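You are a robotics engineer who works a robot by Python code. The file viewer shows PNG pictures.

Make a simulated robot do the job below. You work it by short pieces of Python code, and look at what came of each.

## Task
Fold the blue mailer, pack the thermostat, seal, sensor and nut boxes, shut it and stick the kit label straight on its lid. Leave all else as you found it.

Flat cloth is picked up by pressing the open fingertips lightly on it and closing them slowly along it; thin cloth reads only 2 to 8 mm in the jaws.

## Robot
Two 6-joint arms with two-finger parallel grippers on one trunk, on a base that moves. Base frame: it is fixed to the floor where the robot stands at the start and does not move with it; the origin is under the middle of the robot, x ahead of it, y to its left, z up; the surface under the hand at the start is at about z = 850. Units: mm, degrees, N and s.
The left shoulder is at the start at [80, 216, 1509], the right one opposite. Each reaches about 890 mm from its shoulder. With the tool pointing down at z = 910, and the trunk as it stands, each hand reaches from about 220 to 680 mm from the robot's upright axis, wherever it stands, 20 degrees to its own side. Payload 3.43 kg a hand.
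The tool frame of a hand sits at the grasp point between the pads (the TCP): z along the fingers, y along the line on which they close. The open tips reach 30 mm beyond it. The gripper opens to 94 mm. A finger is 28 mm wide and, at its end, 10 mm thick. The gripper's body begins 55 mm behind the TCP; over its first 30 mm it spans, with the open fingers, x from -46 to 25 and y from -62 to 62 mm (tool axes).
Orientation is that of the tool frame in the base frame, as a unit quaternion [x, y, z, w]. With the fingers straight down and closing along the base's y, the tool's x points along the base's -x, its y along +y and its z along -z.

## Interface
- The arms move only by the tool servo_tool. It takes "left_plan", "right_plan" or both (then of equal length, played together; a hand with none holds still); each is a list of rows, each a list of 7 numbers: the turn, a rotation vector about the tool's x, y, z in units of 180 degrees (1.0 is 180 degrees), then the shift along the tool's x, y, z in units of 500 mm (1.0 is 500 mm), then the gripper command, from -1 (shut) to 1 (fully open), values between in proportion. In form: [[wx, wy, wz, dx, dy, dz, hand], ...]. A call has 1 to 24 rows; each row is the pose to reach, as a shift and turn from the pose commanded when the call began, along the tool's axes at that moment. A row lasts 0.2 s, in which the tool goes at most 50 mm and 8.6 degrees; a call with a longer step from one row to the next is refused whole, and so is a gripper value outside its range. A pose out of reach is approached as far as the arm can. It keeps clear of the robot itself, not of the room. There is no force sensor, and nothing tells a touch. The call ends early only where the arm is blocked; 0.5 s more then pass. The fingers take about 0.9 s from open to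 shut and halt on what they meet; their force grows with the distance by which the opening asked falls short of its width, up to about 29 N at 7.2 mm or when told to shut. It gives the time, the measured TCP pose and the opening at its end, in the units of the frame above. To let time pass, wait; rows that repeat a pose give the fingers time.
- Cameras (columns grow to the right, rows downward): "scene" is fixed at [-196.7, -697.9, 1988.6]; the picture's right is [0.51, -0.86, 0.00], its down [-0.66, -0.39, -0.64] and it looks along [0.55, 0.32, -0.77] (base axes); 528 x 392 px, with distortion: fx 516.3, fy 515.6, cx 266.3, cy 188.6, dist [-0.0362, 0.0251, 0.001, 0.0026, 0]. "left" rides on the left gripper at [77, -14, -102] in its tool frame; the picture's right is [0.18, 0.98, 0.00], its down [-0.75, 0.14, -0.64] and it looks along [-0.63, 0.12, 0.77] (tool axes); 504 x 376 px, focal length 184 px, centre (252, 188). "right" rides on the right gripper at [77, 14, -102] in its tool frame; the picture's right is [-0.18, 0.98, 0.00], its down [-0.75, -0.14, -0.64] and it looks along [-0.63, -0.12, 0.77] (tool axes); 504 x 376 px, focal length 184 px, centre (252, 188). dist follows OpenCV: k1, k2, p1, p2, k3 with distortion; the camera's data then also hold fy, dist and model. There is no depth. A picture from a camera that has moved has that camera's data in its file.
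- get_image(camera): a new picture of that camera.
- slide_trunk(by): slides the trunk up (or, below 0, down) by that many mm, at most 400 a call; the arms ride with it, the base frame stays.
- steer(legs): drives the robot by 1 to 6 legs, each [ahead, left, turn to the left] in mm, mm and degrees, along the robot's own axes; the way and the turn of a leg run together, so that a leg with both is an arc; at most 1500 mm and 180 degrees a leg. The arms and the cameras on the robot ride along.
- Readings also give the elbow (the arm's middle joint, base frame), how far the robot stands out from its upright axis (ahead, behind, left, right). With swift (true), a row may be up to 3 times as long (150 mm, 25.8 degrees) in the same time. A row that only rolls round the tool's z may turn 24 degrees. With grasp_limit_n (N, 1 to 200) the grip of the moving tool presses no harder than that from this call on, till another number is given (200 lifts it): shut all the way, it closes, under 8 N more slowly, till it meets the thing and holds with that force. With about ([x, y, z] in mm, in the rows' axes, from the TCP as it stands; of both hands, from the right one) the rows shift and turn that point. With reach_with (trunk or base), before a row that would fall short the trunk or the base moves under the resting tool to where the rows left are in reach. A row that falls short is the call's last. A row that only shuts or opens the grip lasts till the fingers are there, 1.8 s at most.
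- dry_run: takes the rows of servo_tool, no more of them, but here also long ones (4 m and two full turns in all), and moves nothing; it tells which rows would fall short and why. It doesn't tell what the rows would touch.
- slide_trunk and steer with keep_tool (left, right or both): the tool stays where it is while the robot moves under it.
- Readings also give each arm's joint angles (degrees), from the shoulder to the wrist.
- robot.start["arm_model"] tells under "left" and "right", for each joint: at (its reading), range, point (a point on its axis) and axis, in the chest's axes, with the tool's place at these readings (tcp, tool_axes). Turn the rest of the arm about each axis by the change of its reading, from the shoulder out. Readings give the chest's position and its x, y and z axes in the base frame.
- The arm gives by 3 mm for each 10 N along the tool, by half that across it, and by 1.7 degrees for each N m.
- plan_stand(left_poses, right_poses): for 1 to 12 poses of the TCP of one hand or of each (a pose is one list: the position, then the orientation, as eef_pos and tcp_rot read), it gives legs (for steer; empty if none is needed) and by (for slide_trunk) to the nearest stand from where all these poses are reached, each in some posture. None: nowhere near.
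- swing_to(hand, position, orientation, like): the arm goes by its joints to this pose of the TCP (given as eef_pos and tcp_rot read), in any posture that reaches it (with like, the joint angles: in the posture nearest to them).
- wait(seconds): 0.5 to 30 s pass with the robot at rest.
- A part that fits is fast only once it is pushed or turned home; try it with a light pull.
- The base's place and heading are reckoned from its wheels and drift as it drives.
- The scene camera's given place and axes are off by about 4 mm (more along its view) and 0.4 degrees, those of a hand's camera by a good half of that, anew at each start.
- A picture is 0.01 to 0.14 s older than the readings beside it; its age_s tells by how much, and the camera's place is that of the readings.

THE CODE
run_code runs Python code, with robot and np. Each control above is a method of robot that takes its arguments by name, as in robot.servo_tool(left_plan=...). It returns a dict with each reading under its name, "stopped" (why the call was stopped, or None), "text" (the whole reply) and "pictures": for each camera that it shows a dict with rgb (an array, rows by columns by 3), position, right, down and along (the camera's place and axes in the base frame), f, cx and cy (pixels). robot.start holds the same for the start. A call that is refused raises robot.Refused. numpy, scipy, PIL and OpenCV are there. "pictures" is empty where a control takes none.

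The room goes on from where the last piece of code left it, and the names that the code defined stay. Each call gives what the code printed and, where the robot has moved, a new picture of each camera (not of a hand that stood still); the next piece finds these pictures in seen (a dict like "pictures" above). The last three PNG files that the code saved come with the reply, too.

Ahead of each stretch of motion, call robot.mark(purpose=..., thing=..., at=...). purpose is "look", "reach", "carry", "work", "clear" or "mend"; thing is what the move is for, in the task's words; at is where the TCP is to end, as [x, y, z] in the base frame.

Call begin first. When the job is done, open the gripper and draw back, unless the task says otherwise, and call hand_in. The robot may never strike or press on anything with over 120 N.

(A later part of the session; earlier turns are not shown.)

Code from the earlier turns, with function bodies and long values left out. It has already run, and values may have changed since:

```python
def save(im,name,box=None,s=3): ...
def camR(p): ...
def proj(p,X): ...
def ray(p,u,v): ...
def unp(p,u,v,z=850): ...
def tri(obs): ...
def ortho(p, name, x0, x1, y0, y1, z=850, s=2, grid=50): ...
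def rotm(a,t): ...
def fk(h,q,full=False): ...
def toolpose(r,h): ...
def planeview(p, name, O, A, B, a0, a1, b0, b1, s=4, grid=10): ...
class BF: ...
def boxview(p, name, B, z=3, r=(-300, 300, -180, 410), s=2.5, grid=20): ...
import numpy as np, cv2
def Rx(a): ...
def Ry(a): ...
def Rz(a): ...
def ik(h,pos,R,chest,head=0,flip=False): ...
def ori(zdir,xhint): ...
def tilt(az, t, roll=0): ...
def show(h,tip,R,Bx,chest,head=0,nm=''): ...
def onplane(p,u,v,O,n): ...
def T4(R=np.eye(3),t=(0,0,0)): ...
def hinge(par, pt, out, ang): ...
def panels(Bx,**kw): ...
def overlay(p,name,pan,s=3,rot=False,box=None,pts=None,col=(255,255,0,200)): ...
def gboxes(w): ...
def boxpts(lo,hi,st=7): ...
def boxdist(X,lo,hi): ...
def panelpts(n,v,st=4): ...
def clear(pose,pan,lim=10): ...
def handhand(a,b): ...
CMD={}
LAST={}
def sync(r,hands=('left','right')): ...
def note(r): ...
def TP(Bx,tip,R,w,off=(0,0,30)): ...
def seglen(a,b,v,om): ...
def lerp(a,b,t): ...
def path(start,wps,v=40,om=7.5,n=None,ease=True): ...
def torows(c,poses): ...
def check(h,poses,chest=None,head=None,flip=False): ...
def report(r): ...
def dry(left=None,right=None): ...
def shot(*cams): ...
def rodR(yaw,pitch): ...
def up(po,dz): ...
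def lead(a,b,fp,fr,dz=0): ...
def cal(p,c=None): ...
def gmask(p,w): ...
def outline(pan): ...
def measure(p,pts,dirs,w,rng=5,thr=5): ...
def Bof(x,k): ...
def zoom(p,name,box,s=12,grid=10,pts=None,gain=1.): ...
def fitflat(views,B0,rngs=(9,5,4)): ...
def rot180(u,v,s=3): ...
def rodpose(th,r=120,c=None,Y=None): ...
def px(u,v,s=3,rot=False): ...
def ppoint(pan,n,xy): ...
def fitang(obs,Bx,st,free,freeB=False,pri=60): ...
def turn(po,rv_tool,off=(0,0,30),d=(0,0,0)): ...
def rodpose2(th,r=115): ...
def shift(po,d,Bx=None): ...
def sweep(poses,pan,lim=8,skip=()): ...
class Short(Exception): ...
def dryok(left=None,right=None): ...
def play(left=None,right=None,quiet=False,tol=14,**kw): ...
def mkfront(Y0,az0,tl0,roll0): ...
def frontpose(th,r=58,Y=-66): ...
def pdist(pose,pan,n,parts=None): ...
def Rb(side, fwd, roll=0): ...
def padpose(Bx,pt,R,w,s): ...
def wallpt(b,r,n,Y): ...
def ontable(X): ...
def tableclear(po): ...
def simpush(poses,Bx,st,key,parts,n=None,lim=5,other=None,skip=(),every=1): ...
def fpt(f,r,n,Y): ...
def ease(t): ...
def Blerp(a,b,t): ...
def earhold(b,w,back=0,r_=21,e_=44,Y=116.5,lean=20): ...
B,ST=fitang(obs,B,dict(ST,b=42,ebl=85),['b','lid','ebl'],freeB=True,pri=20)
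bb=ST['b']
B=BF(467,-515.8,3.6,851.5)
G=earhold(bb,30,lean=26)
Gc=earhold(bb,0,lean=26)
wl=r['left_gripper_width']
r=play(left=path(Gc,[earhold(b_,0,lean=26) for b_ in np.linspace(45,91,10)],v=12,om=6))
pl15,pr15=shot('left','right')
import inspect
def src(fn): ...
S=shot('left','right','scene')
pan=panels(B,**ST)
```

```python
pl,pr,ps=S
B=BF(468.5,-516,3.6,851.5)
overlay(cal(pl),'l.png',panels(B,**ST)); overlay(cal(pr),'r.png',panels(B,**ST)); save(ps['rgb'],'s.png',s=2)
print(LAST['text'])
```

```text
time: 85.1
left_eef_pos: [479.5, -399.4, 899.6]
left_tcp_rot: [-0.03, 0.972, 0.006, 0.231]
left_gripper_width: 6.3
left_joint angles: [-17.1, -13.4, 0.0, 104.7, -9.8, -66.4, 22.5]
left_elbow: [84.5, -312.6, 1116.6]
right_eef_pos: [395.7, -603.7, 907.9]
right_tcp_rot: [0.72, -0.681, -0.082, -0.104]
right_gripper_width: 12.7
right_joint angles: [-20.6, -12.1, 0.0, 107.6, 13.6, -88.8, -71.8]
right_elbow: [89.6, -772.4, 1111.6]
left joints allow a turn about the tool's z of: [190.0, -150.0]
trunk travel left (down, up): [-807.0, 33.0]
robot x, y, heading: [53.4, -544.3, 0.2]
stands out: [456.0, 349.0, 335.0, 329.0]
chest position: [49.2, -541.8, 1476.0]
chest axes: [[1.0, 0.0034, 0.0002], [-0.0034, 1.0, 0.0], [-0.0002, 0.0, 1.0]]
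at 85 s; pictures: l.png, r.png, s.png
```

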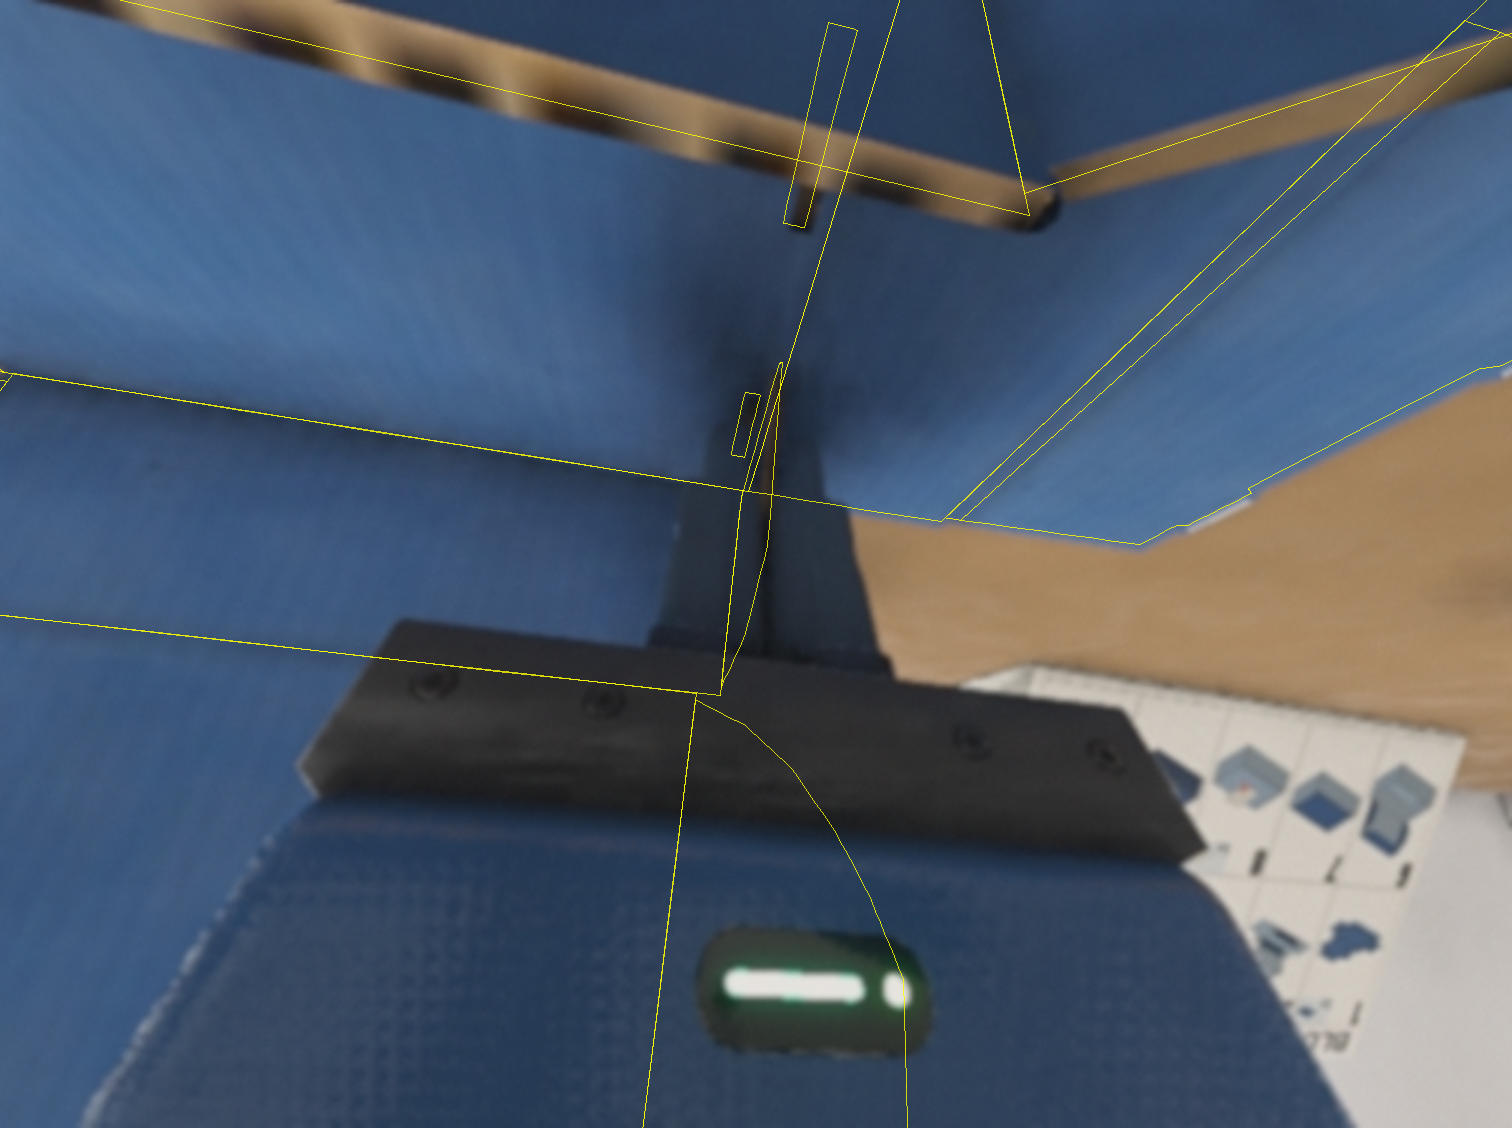

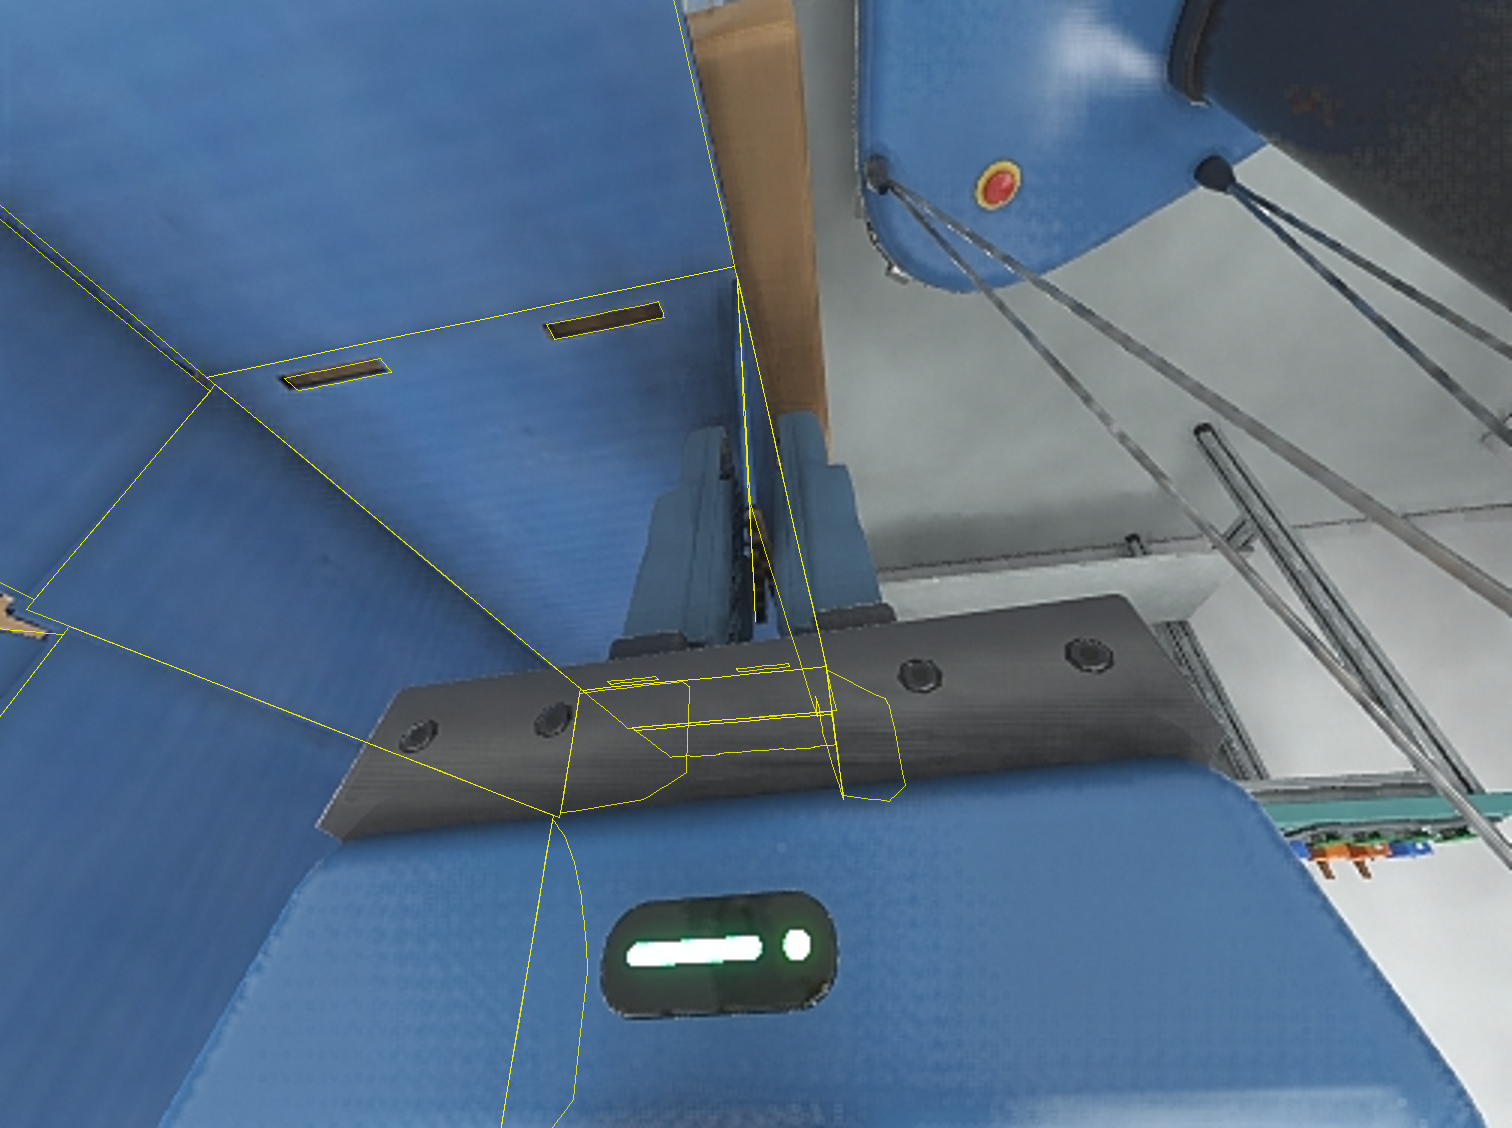

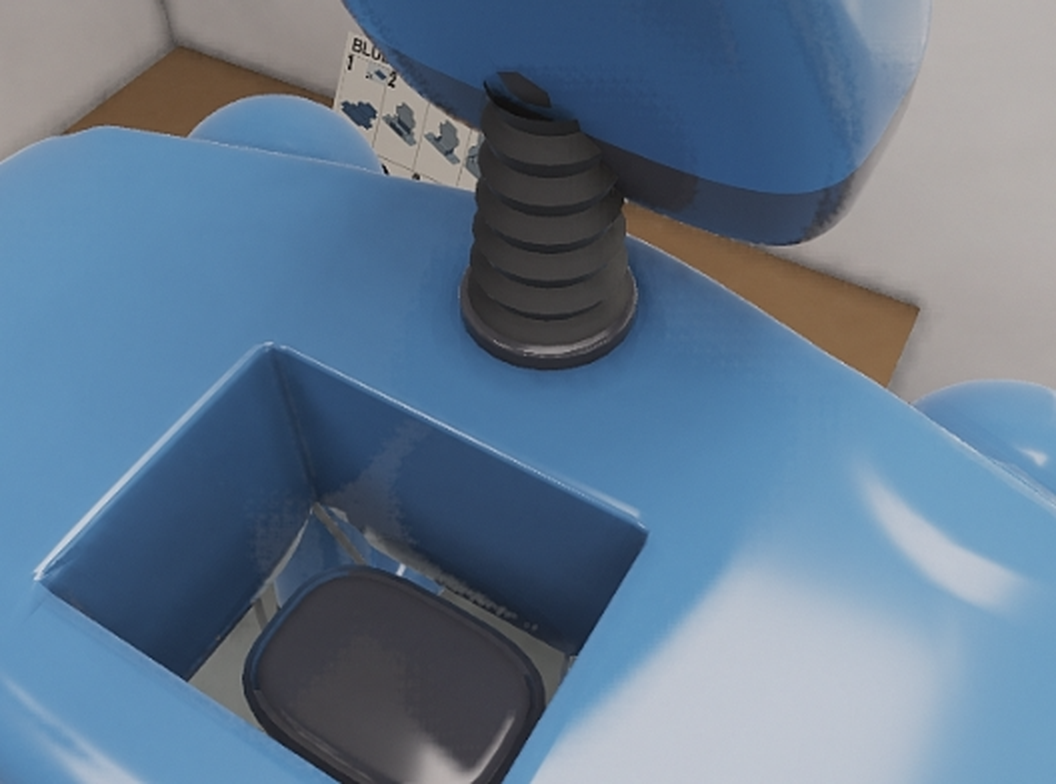

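```python
def tipfit(pt,nrm,R,w=3,gap=1.5):
    # closed finger tip centred over pt, nearest tip corner 'gap' off the plane with normal nrm (box frame)
    cs=np.array([[sx*14,sy*(w/2+10),0] for sx in(-1,1) for sy in(-1,1)])@R.T
    return pt+nrm*(gap-(cs@nrm).min())
def ebr_pose(th,R,rho=52,z=34,b=91,gap=1.5):
    t=np.radians(th); h=np.array([77-(b-90)*np.pi/180*z,-116,z])
    e=np.array([-np.sin(t),-np.cos(t),0]); n=np.array([np.cos(t),-np.sin(t),0])
    return TP(B,tipfit(h+rho*e,n,R,gap=gap),R,0)
ST1=dict(ST,f=77,efr=80,b=91)
R0=Rb(15,2,90)
rel=[padpose(B,[-58,-79,29],R0,40,-1),padpose(B,[-47,-92,32],R0,62,-1),padpose(B,[-44,-122,36],Rb(20,2,88),62,-1),padpose(B,[-40,-158,46],Rb(28,2,78),55,-1)]
tr=[TP(B,[0,-192,62],Rb(42,2,42),10),TP(B,[70,-206,64],Rb(53,0,8),0),TP(B,[100,-198,58],Rb(55,0,0),0),ebr_pose(0,Rb(55,0,0),gap=7)]
st0=(CMD['right'][0],CMD['right'][1],12.)
p1=[(st0[0],st0[1],28.),(st0[0],st0[1],40.)]+path((st0[0],st0[1],40.),rel+tr,v=26,om=7.5)
print(len(p1))
for i,po in enumerate(p1): print(i,B.b(po[0]+po[1][:,2]*30).round(),round(po[2]),{k:v for k,v in clear(po,panels(B,**ST1),8).items()})
print(dryok(None,p1))
ths=np.arange(0,163,9.)
def Rth(th): return Rb(np.interp(th,[0,50,110,162],[55,48,26,8]),np.interp(th,[0,50,110,162],[0,8,22,27]),0)
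p2=[ebr_pose(t,Rth(t)) for t in ths]
for t,po in zip(ths,p2): print(t,B.b(po[0]+po[1][:,2]*30).round(),clear(po,panels(B,**dict(ST1,ebr=t)),10),handhand(po,CMD['left']))
print(check('right',p1[::4]+p2[::3]))
```

```text
20
0 [-76. -76.  29.] 28 {'f+/f': 0.3, 'g+/f': -3.2}
1 [-76. -76.  29.] 40 {'f+/f': 6.1, 'g+/f': 2.8}
2 [-78. -86.  30.] 52 {}
3 [ -76. -107.   33.] 62 {'f-/efr': -4.8, 'g-/efr': -8.9}
4 [ -73. -128.   38.] 60 {'f-/efr': -4.7, 'g-/efr': 0.5}
5 [ -69. -147.   45.] 56 {}
6 [ -59. -158.   49.] 49 {}
7 [ -46. -165.   52.] 41 {}
8 [ -34. -173.   55.] 32 {}
9 [ -21. -180.   57.] 24 {}
10 [  -8. -187.   60.] 15 {}
11 [   5. -193.   62.] 9 {}
12 [  19. -196.   62.] 7 {}
13 [  33. -199.   63.] 5 {}
14 [  46. -201.   63.] 3 {}
15 [  60. -204.   64.] 1 {}
16 [  78. -204.   62.] 0 {}
17 [ 100. -197.   57.] 0 {}
18 [  98. -177.   41.] 0 {'f+/ebr': 6.7, 'f-/ebr': 6.6}
19 [  97. -168.   34.] 0 {'f+/ebr': 5.8, 'f-/ebr': 5.7, 'g+/ebr': 6.1, 'g-/ebr': 6.3}
(True, 'every row is in reach')
0.0 [  92. -168.   34.] {'f+/ebr': 0.3, 'f-/ebr': 0.2, 'g+/ebr': 0.6, 'g-/ebr': 1.3} (234.2, 'f+/body')
9.0 [  85. -170.   34.] {'f+/ebr': 1.1, 'f-/ebr': 1.8, 'g+/ebr': 3.3, 'g-/ebr': 5.7} (234.7, 'f+/body')
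18.0 [  77. -171.   34.] {'f+/ebr': 1.1, 'f-/ebr': 3.1, 'g+/ebr': 5.6, 'g-/ebr': 9.8} (234.2, 'f+/body')
27.0 [  69. -170.   34.] {'f+/ebr': 1.3, 'f-/ebr': 4.5, 'g+/ebr': 7.6} (232.5, 'f+/body')
36.0 [  60. -169.   34.] {'f+/ebr': 1.2, 'f-/ebr': 5.4, 'g+/ebr': 9.5} (229.4, 'f+/body')
45.0 [  52. -165.   34.] {'f+/ebr': 1.8, 'f-/ebr': 6.7} (225.0, 'f+/body')
54.0 [  44. -160.   34.] {'f+/ebr': 1.3, 'f-/ebr': 7.5, 'body/dr': 5.2} (219.0, 'f+/body')
63.0 [  37. -154.   34.] {'f+/ebr': 2.2, 'f-/ebr': 8.4} (211.9, 'f+/body')
72.0 [  31. -146.   34.] {'f+/ebr': 2.1, 'f-/ebr': 9.2} (203.5, 'f+/body')
81.0 [  27. -137.   34.] {'f+/ebr': 2.0, 'f-/ebr': 9.8} (190.7, 'body/body2')
90.0 [  24. -127.   34.] {'f+/ebr': 1.6, 'f-/ebr': 9.9} (174.8, 'body/body2')
99.0 [  23. -121.   34.] {'f+/ebr': 1.9, 'f-/ebr': 9.9} (162.5, 'body/body2')
108.0 [  22. -114.   34.] {'f+/ebr': 1.5, 'f-/ebr': 9.5} (149.6, 'body/body2')
117.0 [  23. -107.   34.] {'f+/ebr': 2.0, 'f-/ebr': 8.9} (136.6, 'body/body2')
126.0 [ 24. -99.  34.] {'f+/ebr': 1.3, 'f-/ebr': 8.2} (123.5, 'body/body2')
135.0 [ 27. -91.  34.] {'f+/ebr': 1.7, 'f-/ebr': 7.1} (110.4, 'body/body2')
144.0 [ 32. -84.  34.] {'f+/ebr': 1.5, 'f-/ebr': 5.8} (97.9, 'body/body2')
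153.0 [ 38. -77.  34.] {'f+/ebr': 1.4, 'f-/ebr': 4.8} (86.4, 'body/body2')
162.0 [ 45. -72.  34.] {'f+/ebr': 1.5, 'f-/ebr': 3.1} (76.5, 'body/body2')
right 12 rows; d max 653 min margin 11.2 q min [ -25.  -13.   47.   -2. -104.  -84.] max [ 19.  24. 109.  51. -65.  20.] step 23.0
[[ -20.48563306  -12.0032183   107.37311944   13.67372315  -88.85874235  -72.07000261]
 [  -4.12052687  -13.25178434  108.5400738    21.88103254  -92.90920184  -83.76005914]
 [  12.10790276   -4.32838504   98.52033388   34.61022603 -101.78130345  -71.34253455]
 [  17.60003308    6.75002974   82.61964112   42.94063394 -103.80282352  -49.3115226 ]
 [  18.517123     20.04711857   59.34986476   49.36637944 -100.71627731  -27.84779199]
 [  14.17623729   23.52833664   47.45958238   51.42340963  -92.69485859  -25.53656177]
 [  14.67995799   14.98297196   62.77215931   49.20723564  -93.44760018  -24.21219032]
 [  13.23001478    6.46320741   76.57658448   46.56621548  -91.27341476  -22.92959234]
 [   6.4991595    -2.85670511   91.38568522   38.97545744  -82.82084139  -18.02989396]
 [  -3.36911801   -8.96330502   99.87707585   28.29646093  -71.68287711   -9.63539341]
 [ -14.77582675   -9.84797466  102.32275921   13.58477426  -65.95302429    4.9735145 ]
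 [ -24.89152324   -6.63637004   99.816707     -2.22310797  -65.18886159   19.99791792]]
at 85 s; pictures: scene
```

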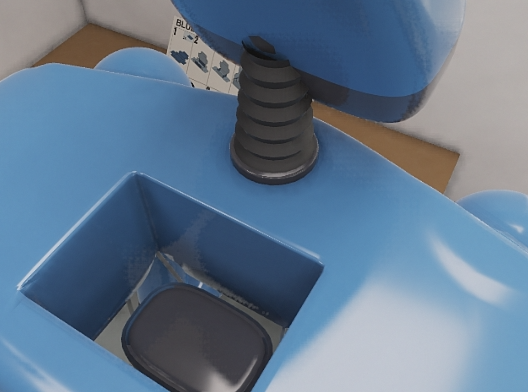

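```python
robot.mark(purpose='reach',thing='right back ear of the blue mailer',at=[float(v) for v in p1[-1][0]])
L0=CMD['left']
lp=[shift(L0,[0,0,-2]),shift(L0,[0,0,-4])]
r=play(lp,p1[:9],grasp_limit_n=200)
pl,pr=shot('left','right')
overlay(cal(pr),'r.png',panels(B,**ST1)); overlay(cal(pl),'l.png',panels(B,**ST1),s=2)
```

```text
left tcp [ 479.9 -398.9  899.7] err [ 1.2 -0.6  4. ] rot err [-0.3 -0.6 -0. ] w 6.3 q [-17. -14. 104. -10. -65.  23.]
right tcp [ 444.1 -706.   929.3] err [-2.4  1.5 -1.5] rot err [0.1 0.  0.2] w 32.1 q [  12.   -4.   99.   35. -102.  -71.]
t 88.0 chest [49.4, -542.0, 1474.3] stopped None
at 88 s; pictures: scene, right, r.png, l.png
```

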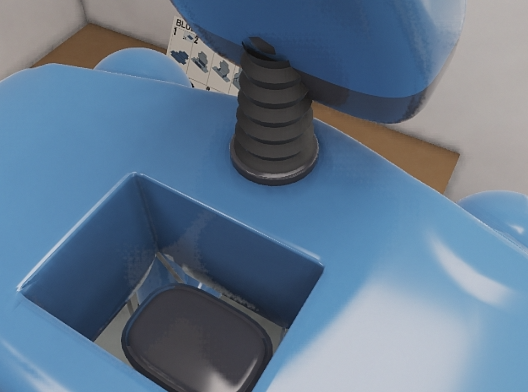

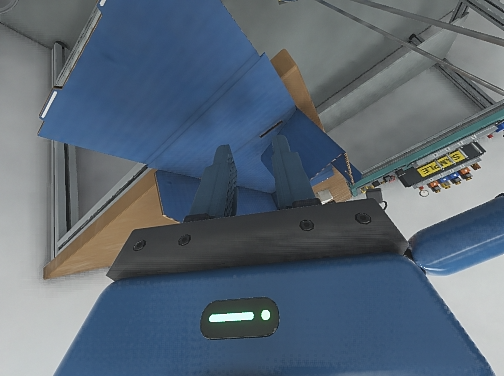

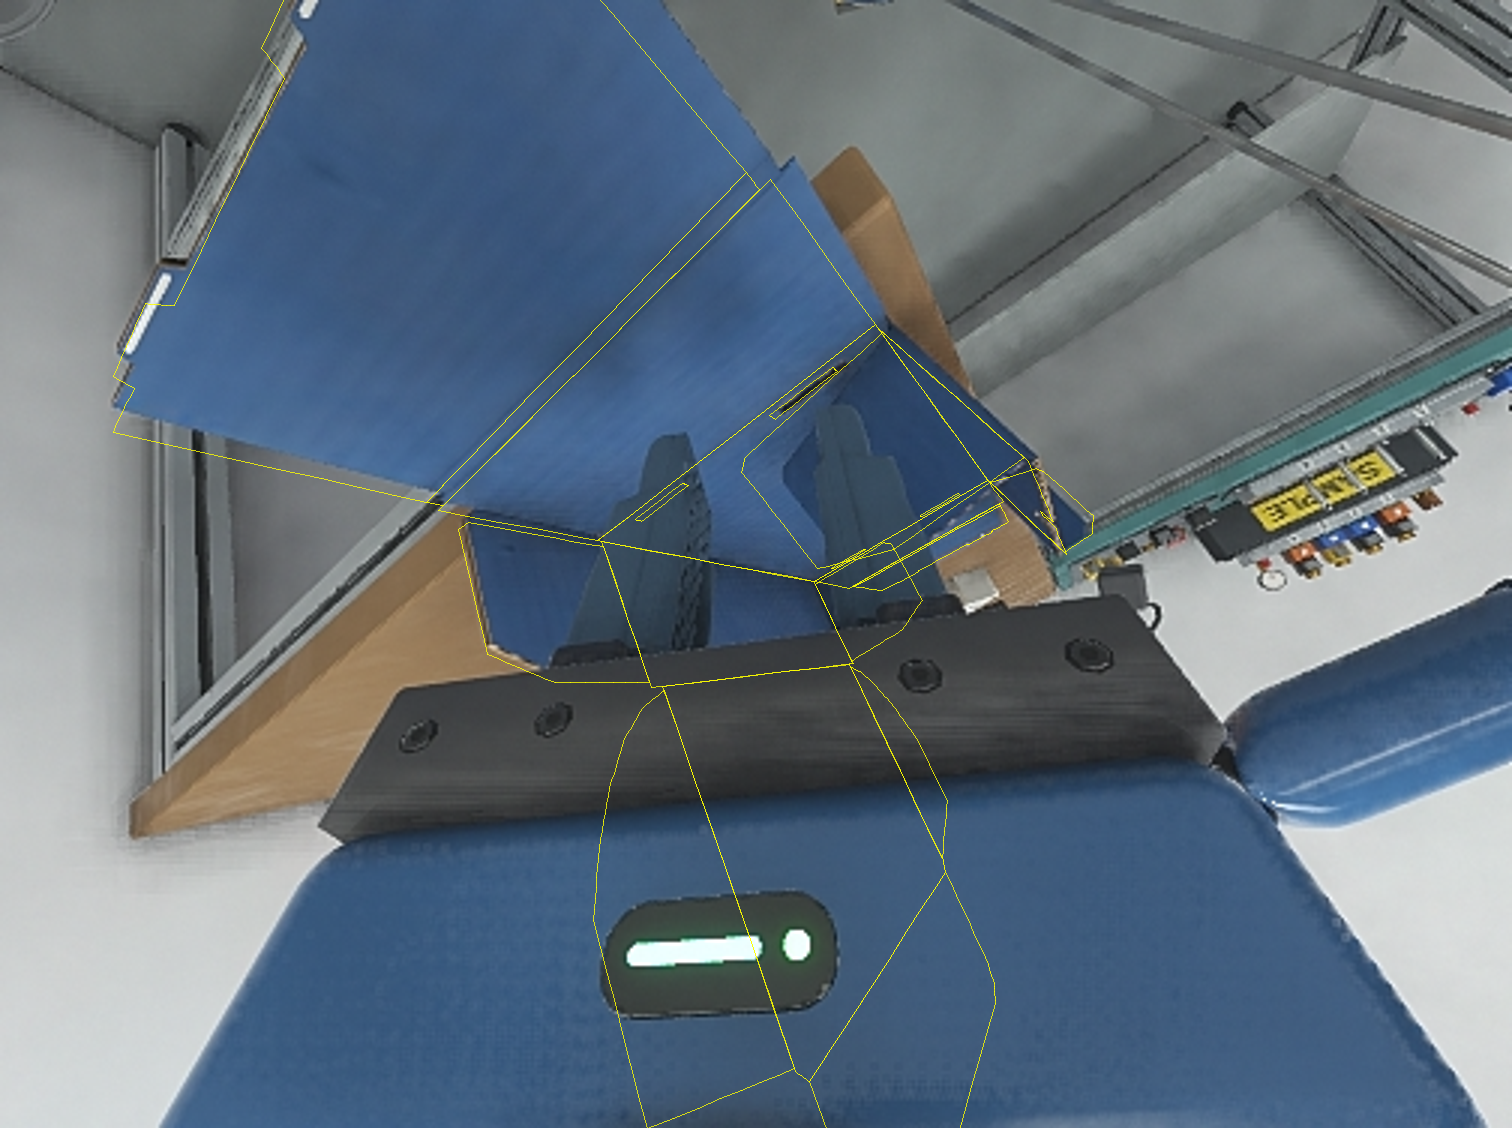

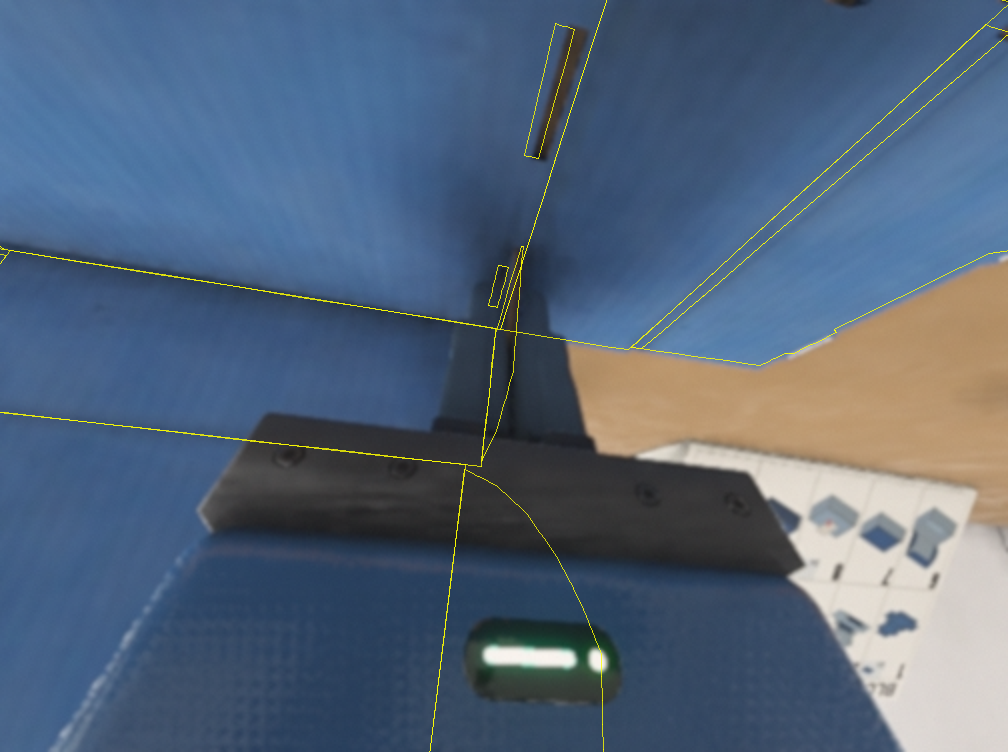

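```python
pan=panels(B,**ST1)
for n in ['f','efr','ebr','sr','ir','dr','base','lid','tuck','b']:
    T=pan[n][1]; loc=(np.c_[pan[n][0],np.ones(len(pan[n][0]))]@np.linalg.inv(T).T)[:,:2]
    print(n,loc.round(1).tolist())
zoom(pr,'z.png',(230,30,380,200),s=7,gain=1.5)
```

```text
f [[0.0, -116.0], [74.5, -116.0], [74.5, -10.0], [66.0, -5.0], [66.0, 5.0], [74.5, 10.0], [74.5, 116.0], [0.0, 116.0]]
efr [[0.0, -3.0], [67.0, -3.0], [71.5, -7.0], [71.5, -57.0], [48.0, -69.0], [0.0, -72.5]]
ebr [[0.0, 3.0], [67.0, 3.0], [71.5, 7.0], [71.5, 57.0], [48.0, 69.0], [0.0, 72.5]]
sr [[0.0, -77.0], [75.0, -77.0], [75.0, 77.0], [0.0, 77.0]]
ir [[0.0, -73.5], [73.0, -70.5], [73.0, -54.0], [76.5, -52.0], [76.5, -29.0], [73.0, -27.0], [73.0, 27.0], [76.5, 29.0], [76.5, 52.0], [73.0, 54.0], [73.0, 70.5], [0.0, 73.5]]
dr [[0.0, 2.0], [16.0, 8.0], [31.0, 19.0], [45.0, 35.0], [56.0, 52.0], [65.0, 70.0], [65.0, 122.0], [0.0, 145.0]]
base [[-77.0, -118.5], [77.0, -118.5], [77.0, 118.5], [-77.0, 118.5]]
lid [[0.0, -108.5], [146.0, -108.5], [152.0, -103.0], [152.0, 103.0], [146.0, 108.5], [0.0, 108.5]]
tuck [[0.0, -103.0], [52.0, -103.0], [64.0, -97.0], [69.0, -85.0], [69.0, 85.0], [64.0, 97.0], [52.0, 103.0], [0.0, 103.0]]
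b [[0.0, -116.0], [75.0, -116.0], [75.0, 116.0], [0.0, 116.0]]
at 88 s; pictures: z.png
```

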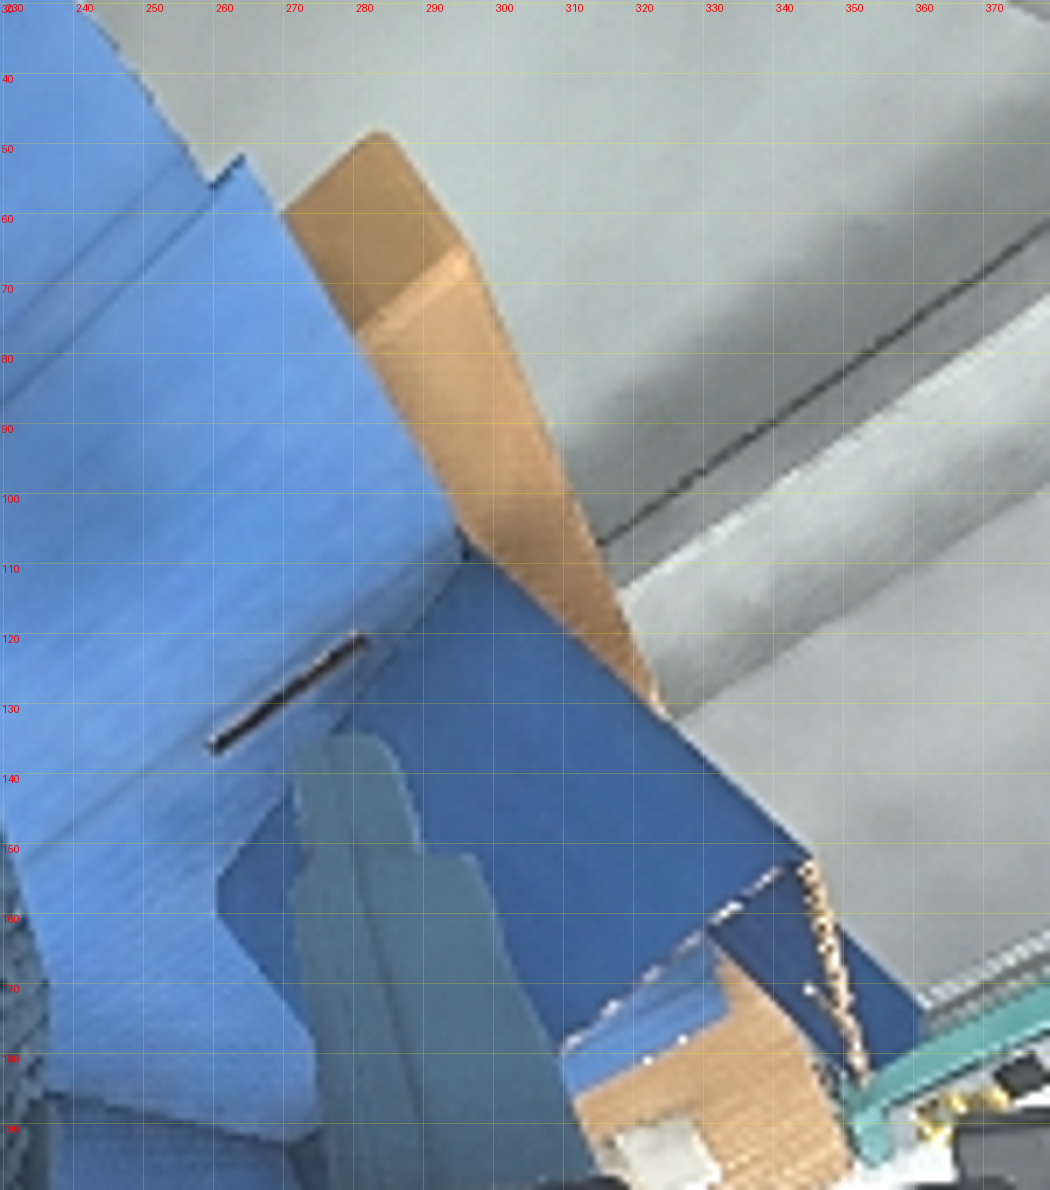

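```python
obs=[(pr,'f',(74.5,-116),(345,152)),(pr,'efr',(67,-3),(260.5,155)),(pr,'efr',(71.5,-7),(260.5,160)),(pr,'sr',(75,-77),(264.5,52)),(pr,'base',(-77,-118.5),(295.5,106)),
 (pr,'ir',(73,70.5),px(113,403)),(pr,'sr',(75,77),px(428,497)),(pr,'ebr',(71.5,57),px(490,650)),(pr,'base',(-56,-111.5,1.5),(281.5,120.5)),(pr,'base',(-25,-111.5,1.5),(260,136.5)),(pr,'f',(74.5,116),(353.5,184))]
B2,ST2=fitang(obs,B,dict(ST1,sr=0,ebr=0,ir=0),['f','efr','sr','ebr','ir'],freeB=True)
overlay(cal(pr),'r.png',panels(B2,**ST2))
```

```text
{'f': 81.5, 'efr': 104.7, 'sr': -1.9, 'ebr': -1.7, 'ir': 1.9} [ 466.7 -515.8    2.4] res [  7.3  34.6   0.5  -1.7  -0.   -2.   -2.1   1.   -0.3  -0.1   1.    0.    4.9  -0.4   0.1   0.1   0.3   1.4   0.4   1.3 -11.9 -28. ]
at 88 s; pictures: r.png
```

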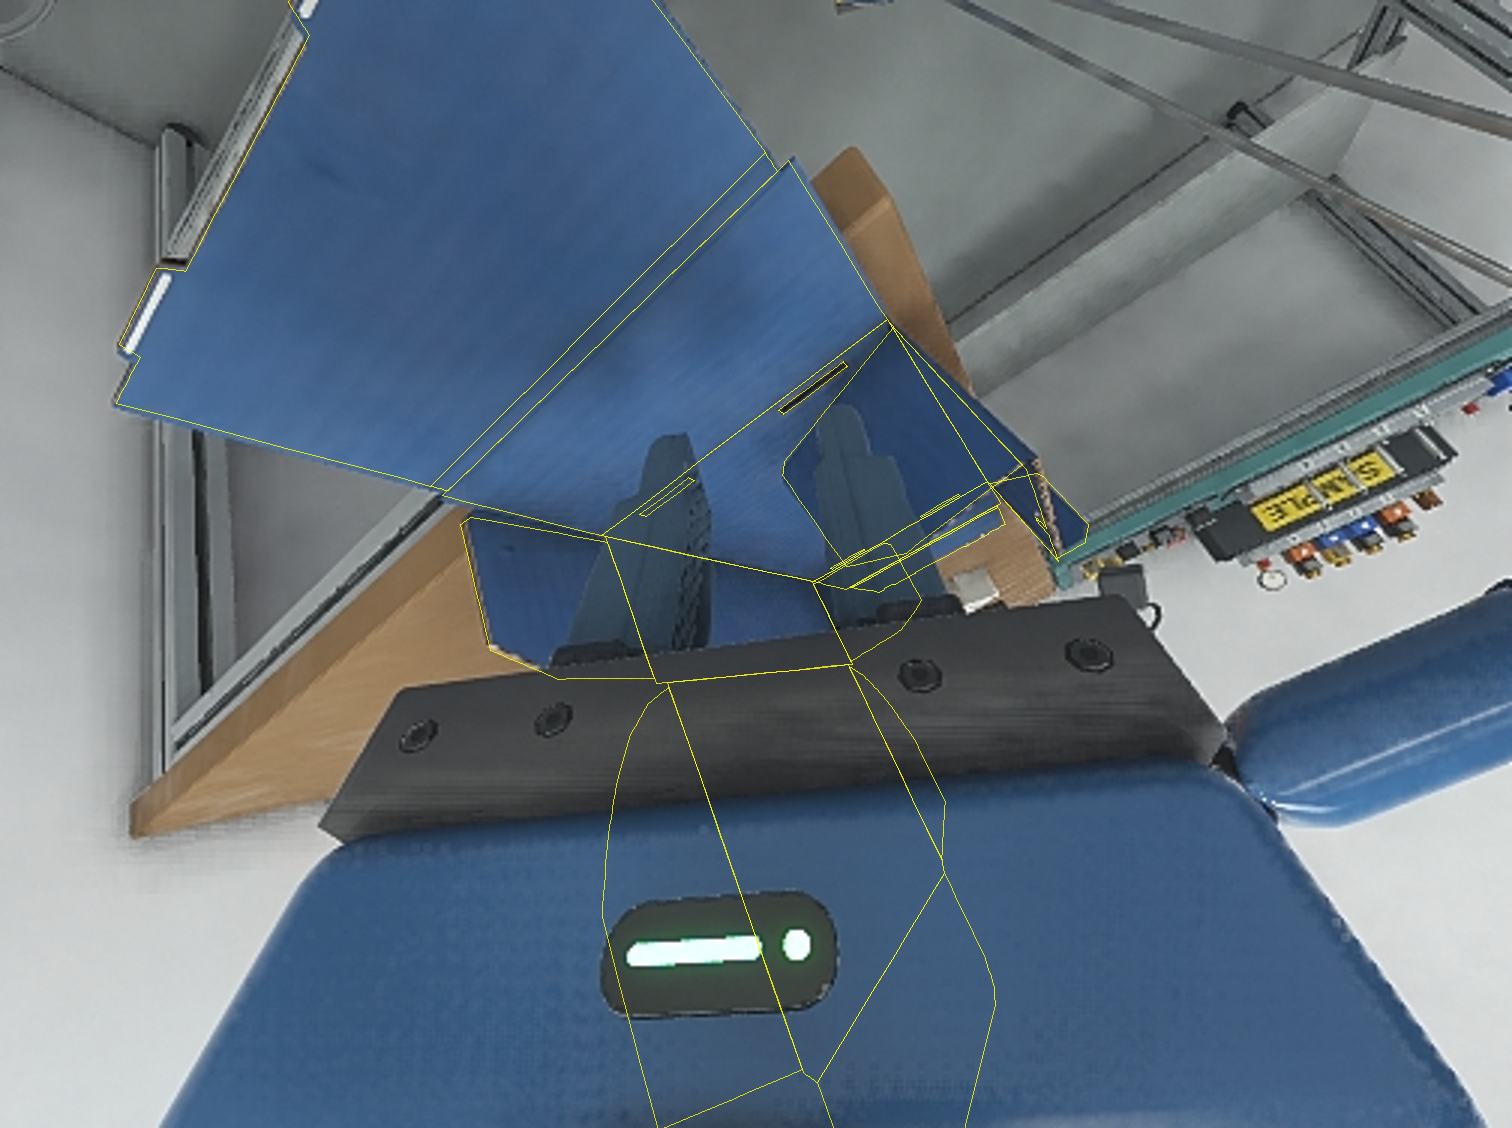

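```python
obs[0]=(pr,'f',(74.5,116),(345,152)); obs[-1]=(pr,'f',(74.5,-116),(353.5,184))
B2,ST2=fitang(obs,B,dict(ST1,sr=0,ebr=0,ir=0),['f','efr','sr','ebr','ir'],freeB=True)
zoom(pl,'z.png',(230,0,330,190),s=6,gain=1.6,pts=[B2.w([x,y,2.7]) for x in(-56,-25,25,56) for y in (109.3,113.7)])
overlay(cal(pl),'l.png',panels(B2,**ST2),s=2)
```

```text
{'f': 78.0, 'efr': 101.6, 'sr': -1.3, 'ebr': -1.1, 'ir': 1.9} [ 467.2 -516.7    2.1] res [ 1.   0.4  0.3 -0.2 -0.1 -0.4 -1.3  0.3 -0.3 -0.4 -1.6 -0.   4.  -0.4 -0.4 -0.5  0.2  1.1  0.2  1.   0.1  1.4]
at 88 s; pictures: z.png, l.png
```

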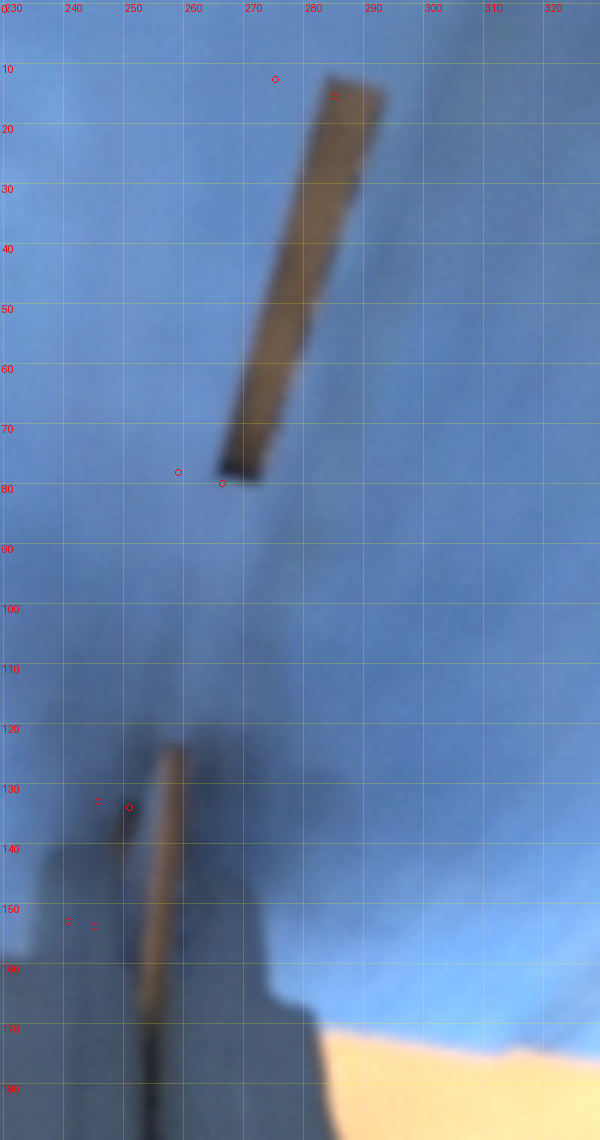

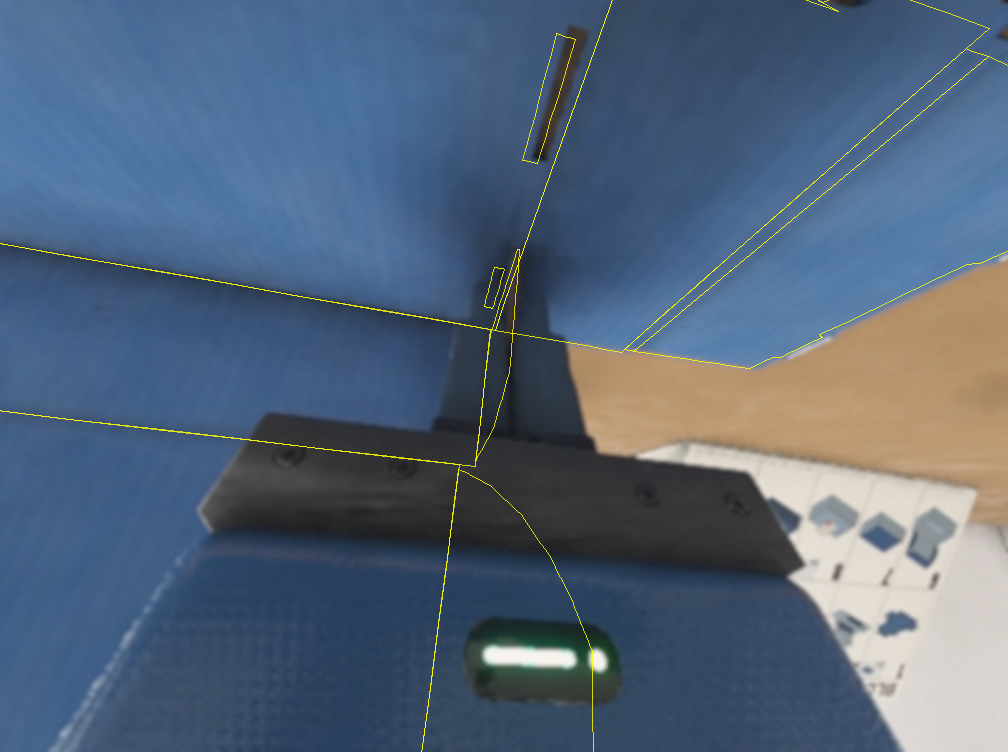

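```python
B=BF(467.2,-516.5,2.2,851.5); ST=dict(ST2,b=91.3)
tr=[TP(B,[0,-192,63],Rb(42,2,42),10),TP(B,[68,-207,64],Rb(53,0,8),0),TP(B,[98,-198,57],Rb(55,0,0),0),ebr_pose(0,Rb(55,0,0),gap=6)]
pa=path(CMD['right'],tr,v=28,om=7.8,ease=False)
def Rth(th): return Rb(np.interp(th,[0,50,110,162],[55,50,27,8]),np.interp(th,[0,50,110,162],[0,11,22,27]),0)
ths=[4,16,30,45,60,75,90,105,120,133,144,152,157]
pb=[ebr_pose(t,Rth(t)) for t in ths]
print(len(pa),sweep(pa,panels(B,**ST),10))
for t,po in zip(ths,pb): print(t,{k:v for k,v in clear(po,panels(B,**dict(ST,ebr=t)),14).items() if '/ebr' not in k})
robot.mark(purpose='reach',thing='right back ear of the blue mailer',at=[float(v) for v in pa[-1][0]])
r=play(None,pa)
pr1,=shot('right')
overlay(cal(pr1),'r.png',panels(B,**ST))
```

```text
10 {'f+/ebr': (3.9, 9), 'f-/ebr': (3.6, 9), 'g+/ebr': (4.0, 9), 'g-/ebr': (4.3, 9)}
4 {}
16 {}
30 {}
45 {}
60 {'body/dr': 11.3}
75 {}
90 {}
105 {}
120 {'g+/efr': 12.3}
133 {'g+/efr': 12.3}
144 {}
152 {}
157 {'cam/f': 12.9}
left tcp [ 480.1 -398.7  899.6] err [ 1.4 -0.4  3.9] rot err [-0.3 -0.6 -0. ] w 6.3 q [-17. -14. 104. -10. -65.  23.]
right tcp [ 568.5 -704.4  901.5] err [-2.4  0.8 -1.2] rot err [-0.2  0.1  0.1] w 0.0 q [ 14.  22.  50.  52. -93. -24.]
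t 90.5 chest [49.4, -541.5, 1474.3] stopped None
Traceback (most recent call last):
  File "code74", line 12, in <module>
    pr1,=shot('right')
    ^^^^
ValueError: too many values to unpack (expected 1)
at 90 s; pictures: scene, right
```

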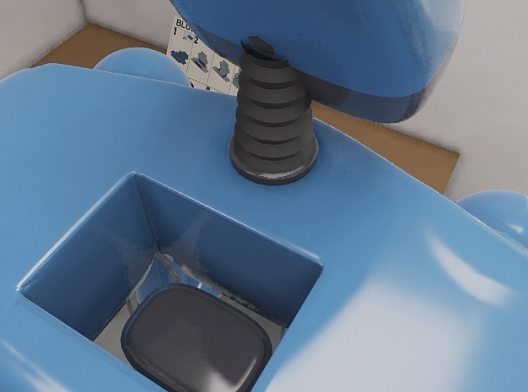

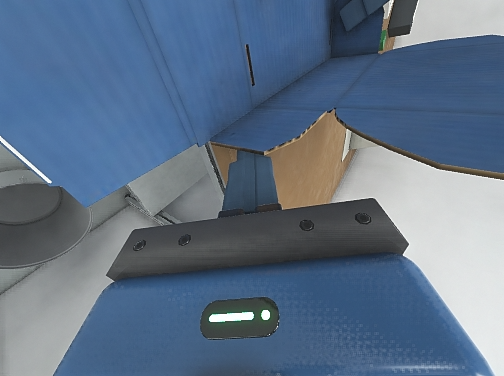

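```python
pr1=shot('right')
overlay(cal(pr1),'r.png',panels(B,**ST))
```

```text
at 90 s; pictures: r.png
```

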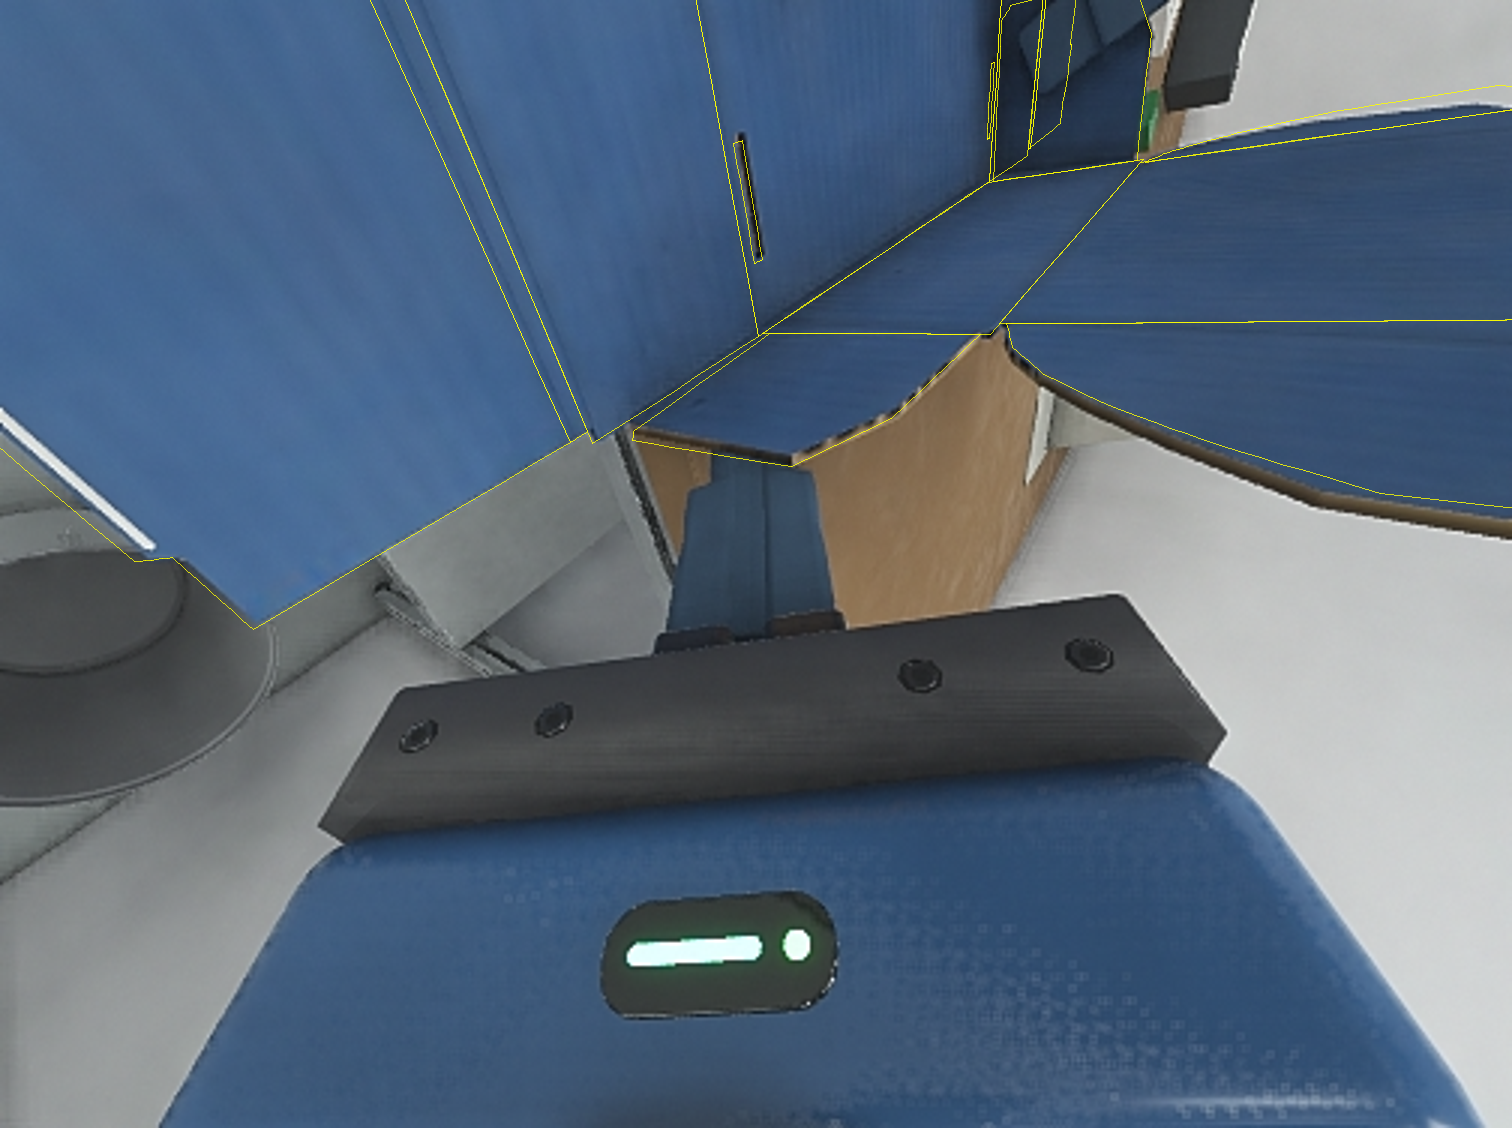

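```python
obs=[(pr1,'dr',(65,70),px(1318,502)),(pr1,'dr',(0,2),px(1005,324)),(pr1,'ebr',(71.5,57),px(795,463)),(pr1,'b',(75,116),px(1140,160)),(pr1,'sr',(75,77),px(594,442)),(pr1,'dl',(65,70),px(1350,112))]
_,s_=fitang(obs[:5],B,ST,['b','lid'])
w_=CMD['right'][2]; sync(LAST,['right']); CMD['right']=(CMD['right'][0],CMD['right'][1],0.)
robot.mark(purpose='work',thing='right back ear of the blue mailer',at=[float(v) for v in pb[-1][0]])
r=play(None,pb)
pl,pr=shot('left','right')
overlay(cal(pr),'r.png',panels(B,**dict(ST,ebr=157)))
```

```text
{'b': 93.0, 'lid': -8.8} [ 467.2 -516.5    2.2] res [11.4  9.4  0.8 -2.5 -1.6 -1.1  1.3 -1.8 -0.3  0.5]
left tcp [ 484.9 -395.7  898. ] err [6.2 2.6 2.3] rot err [ 0.4 -0.9  1.9] w 9.8 q [-17. -13. 104. -12. -65.  25.]
right tcp [ 493.8 -598.7  916.3] err [-4.  -3.6  4.4] rot err [ 2.6 -0.4  3.1] w 0.0 q [-21.  -9. 103.   5. -64.  13.]
t 93.5 chest [47.4, -542.7, 1474.8] stopped None
at 94 s; pictures: scene, right, left, r.png
```

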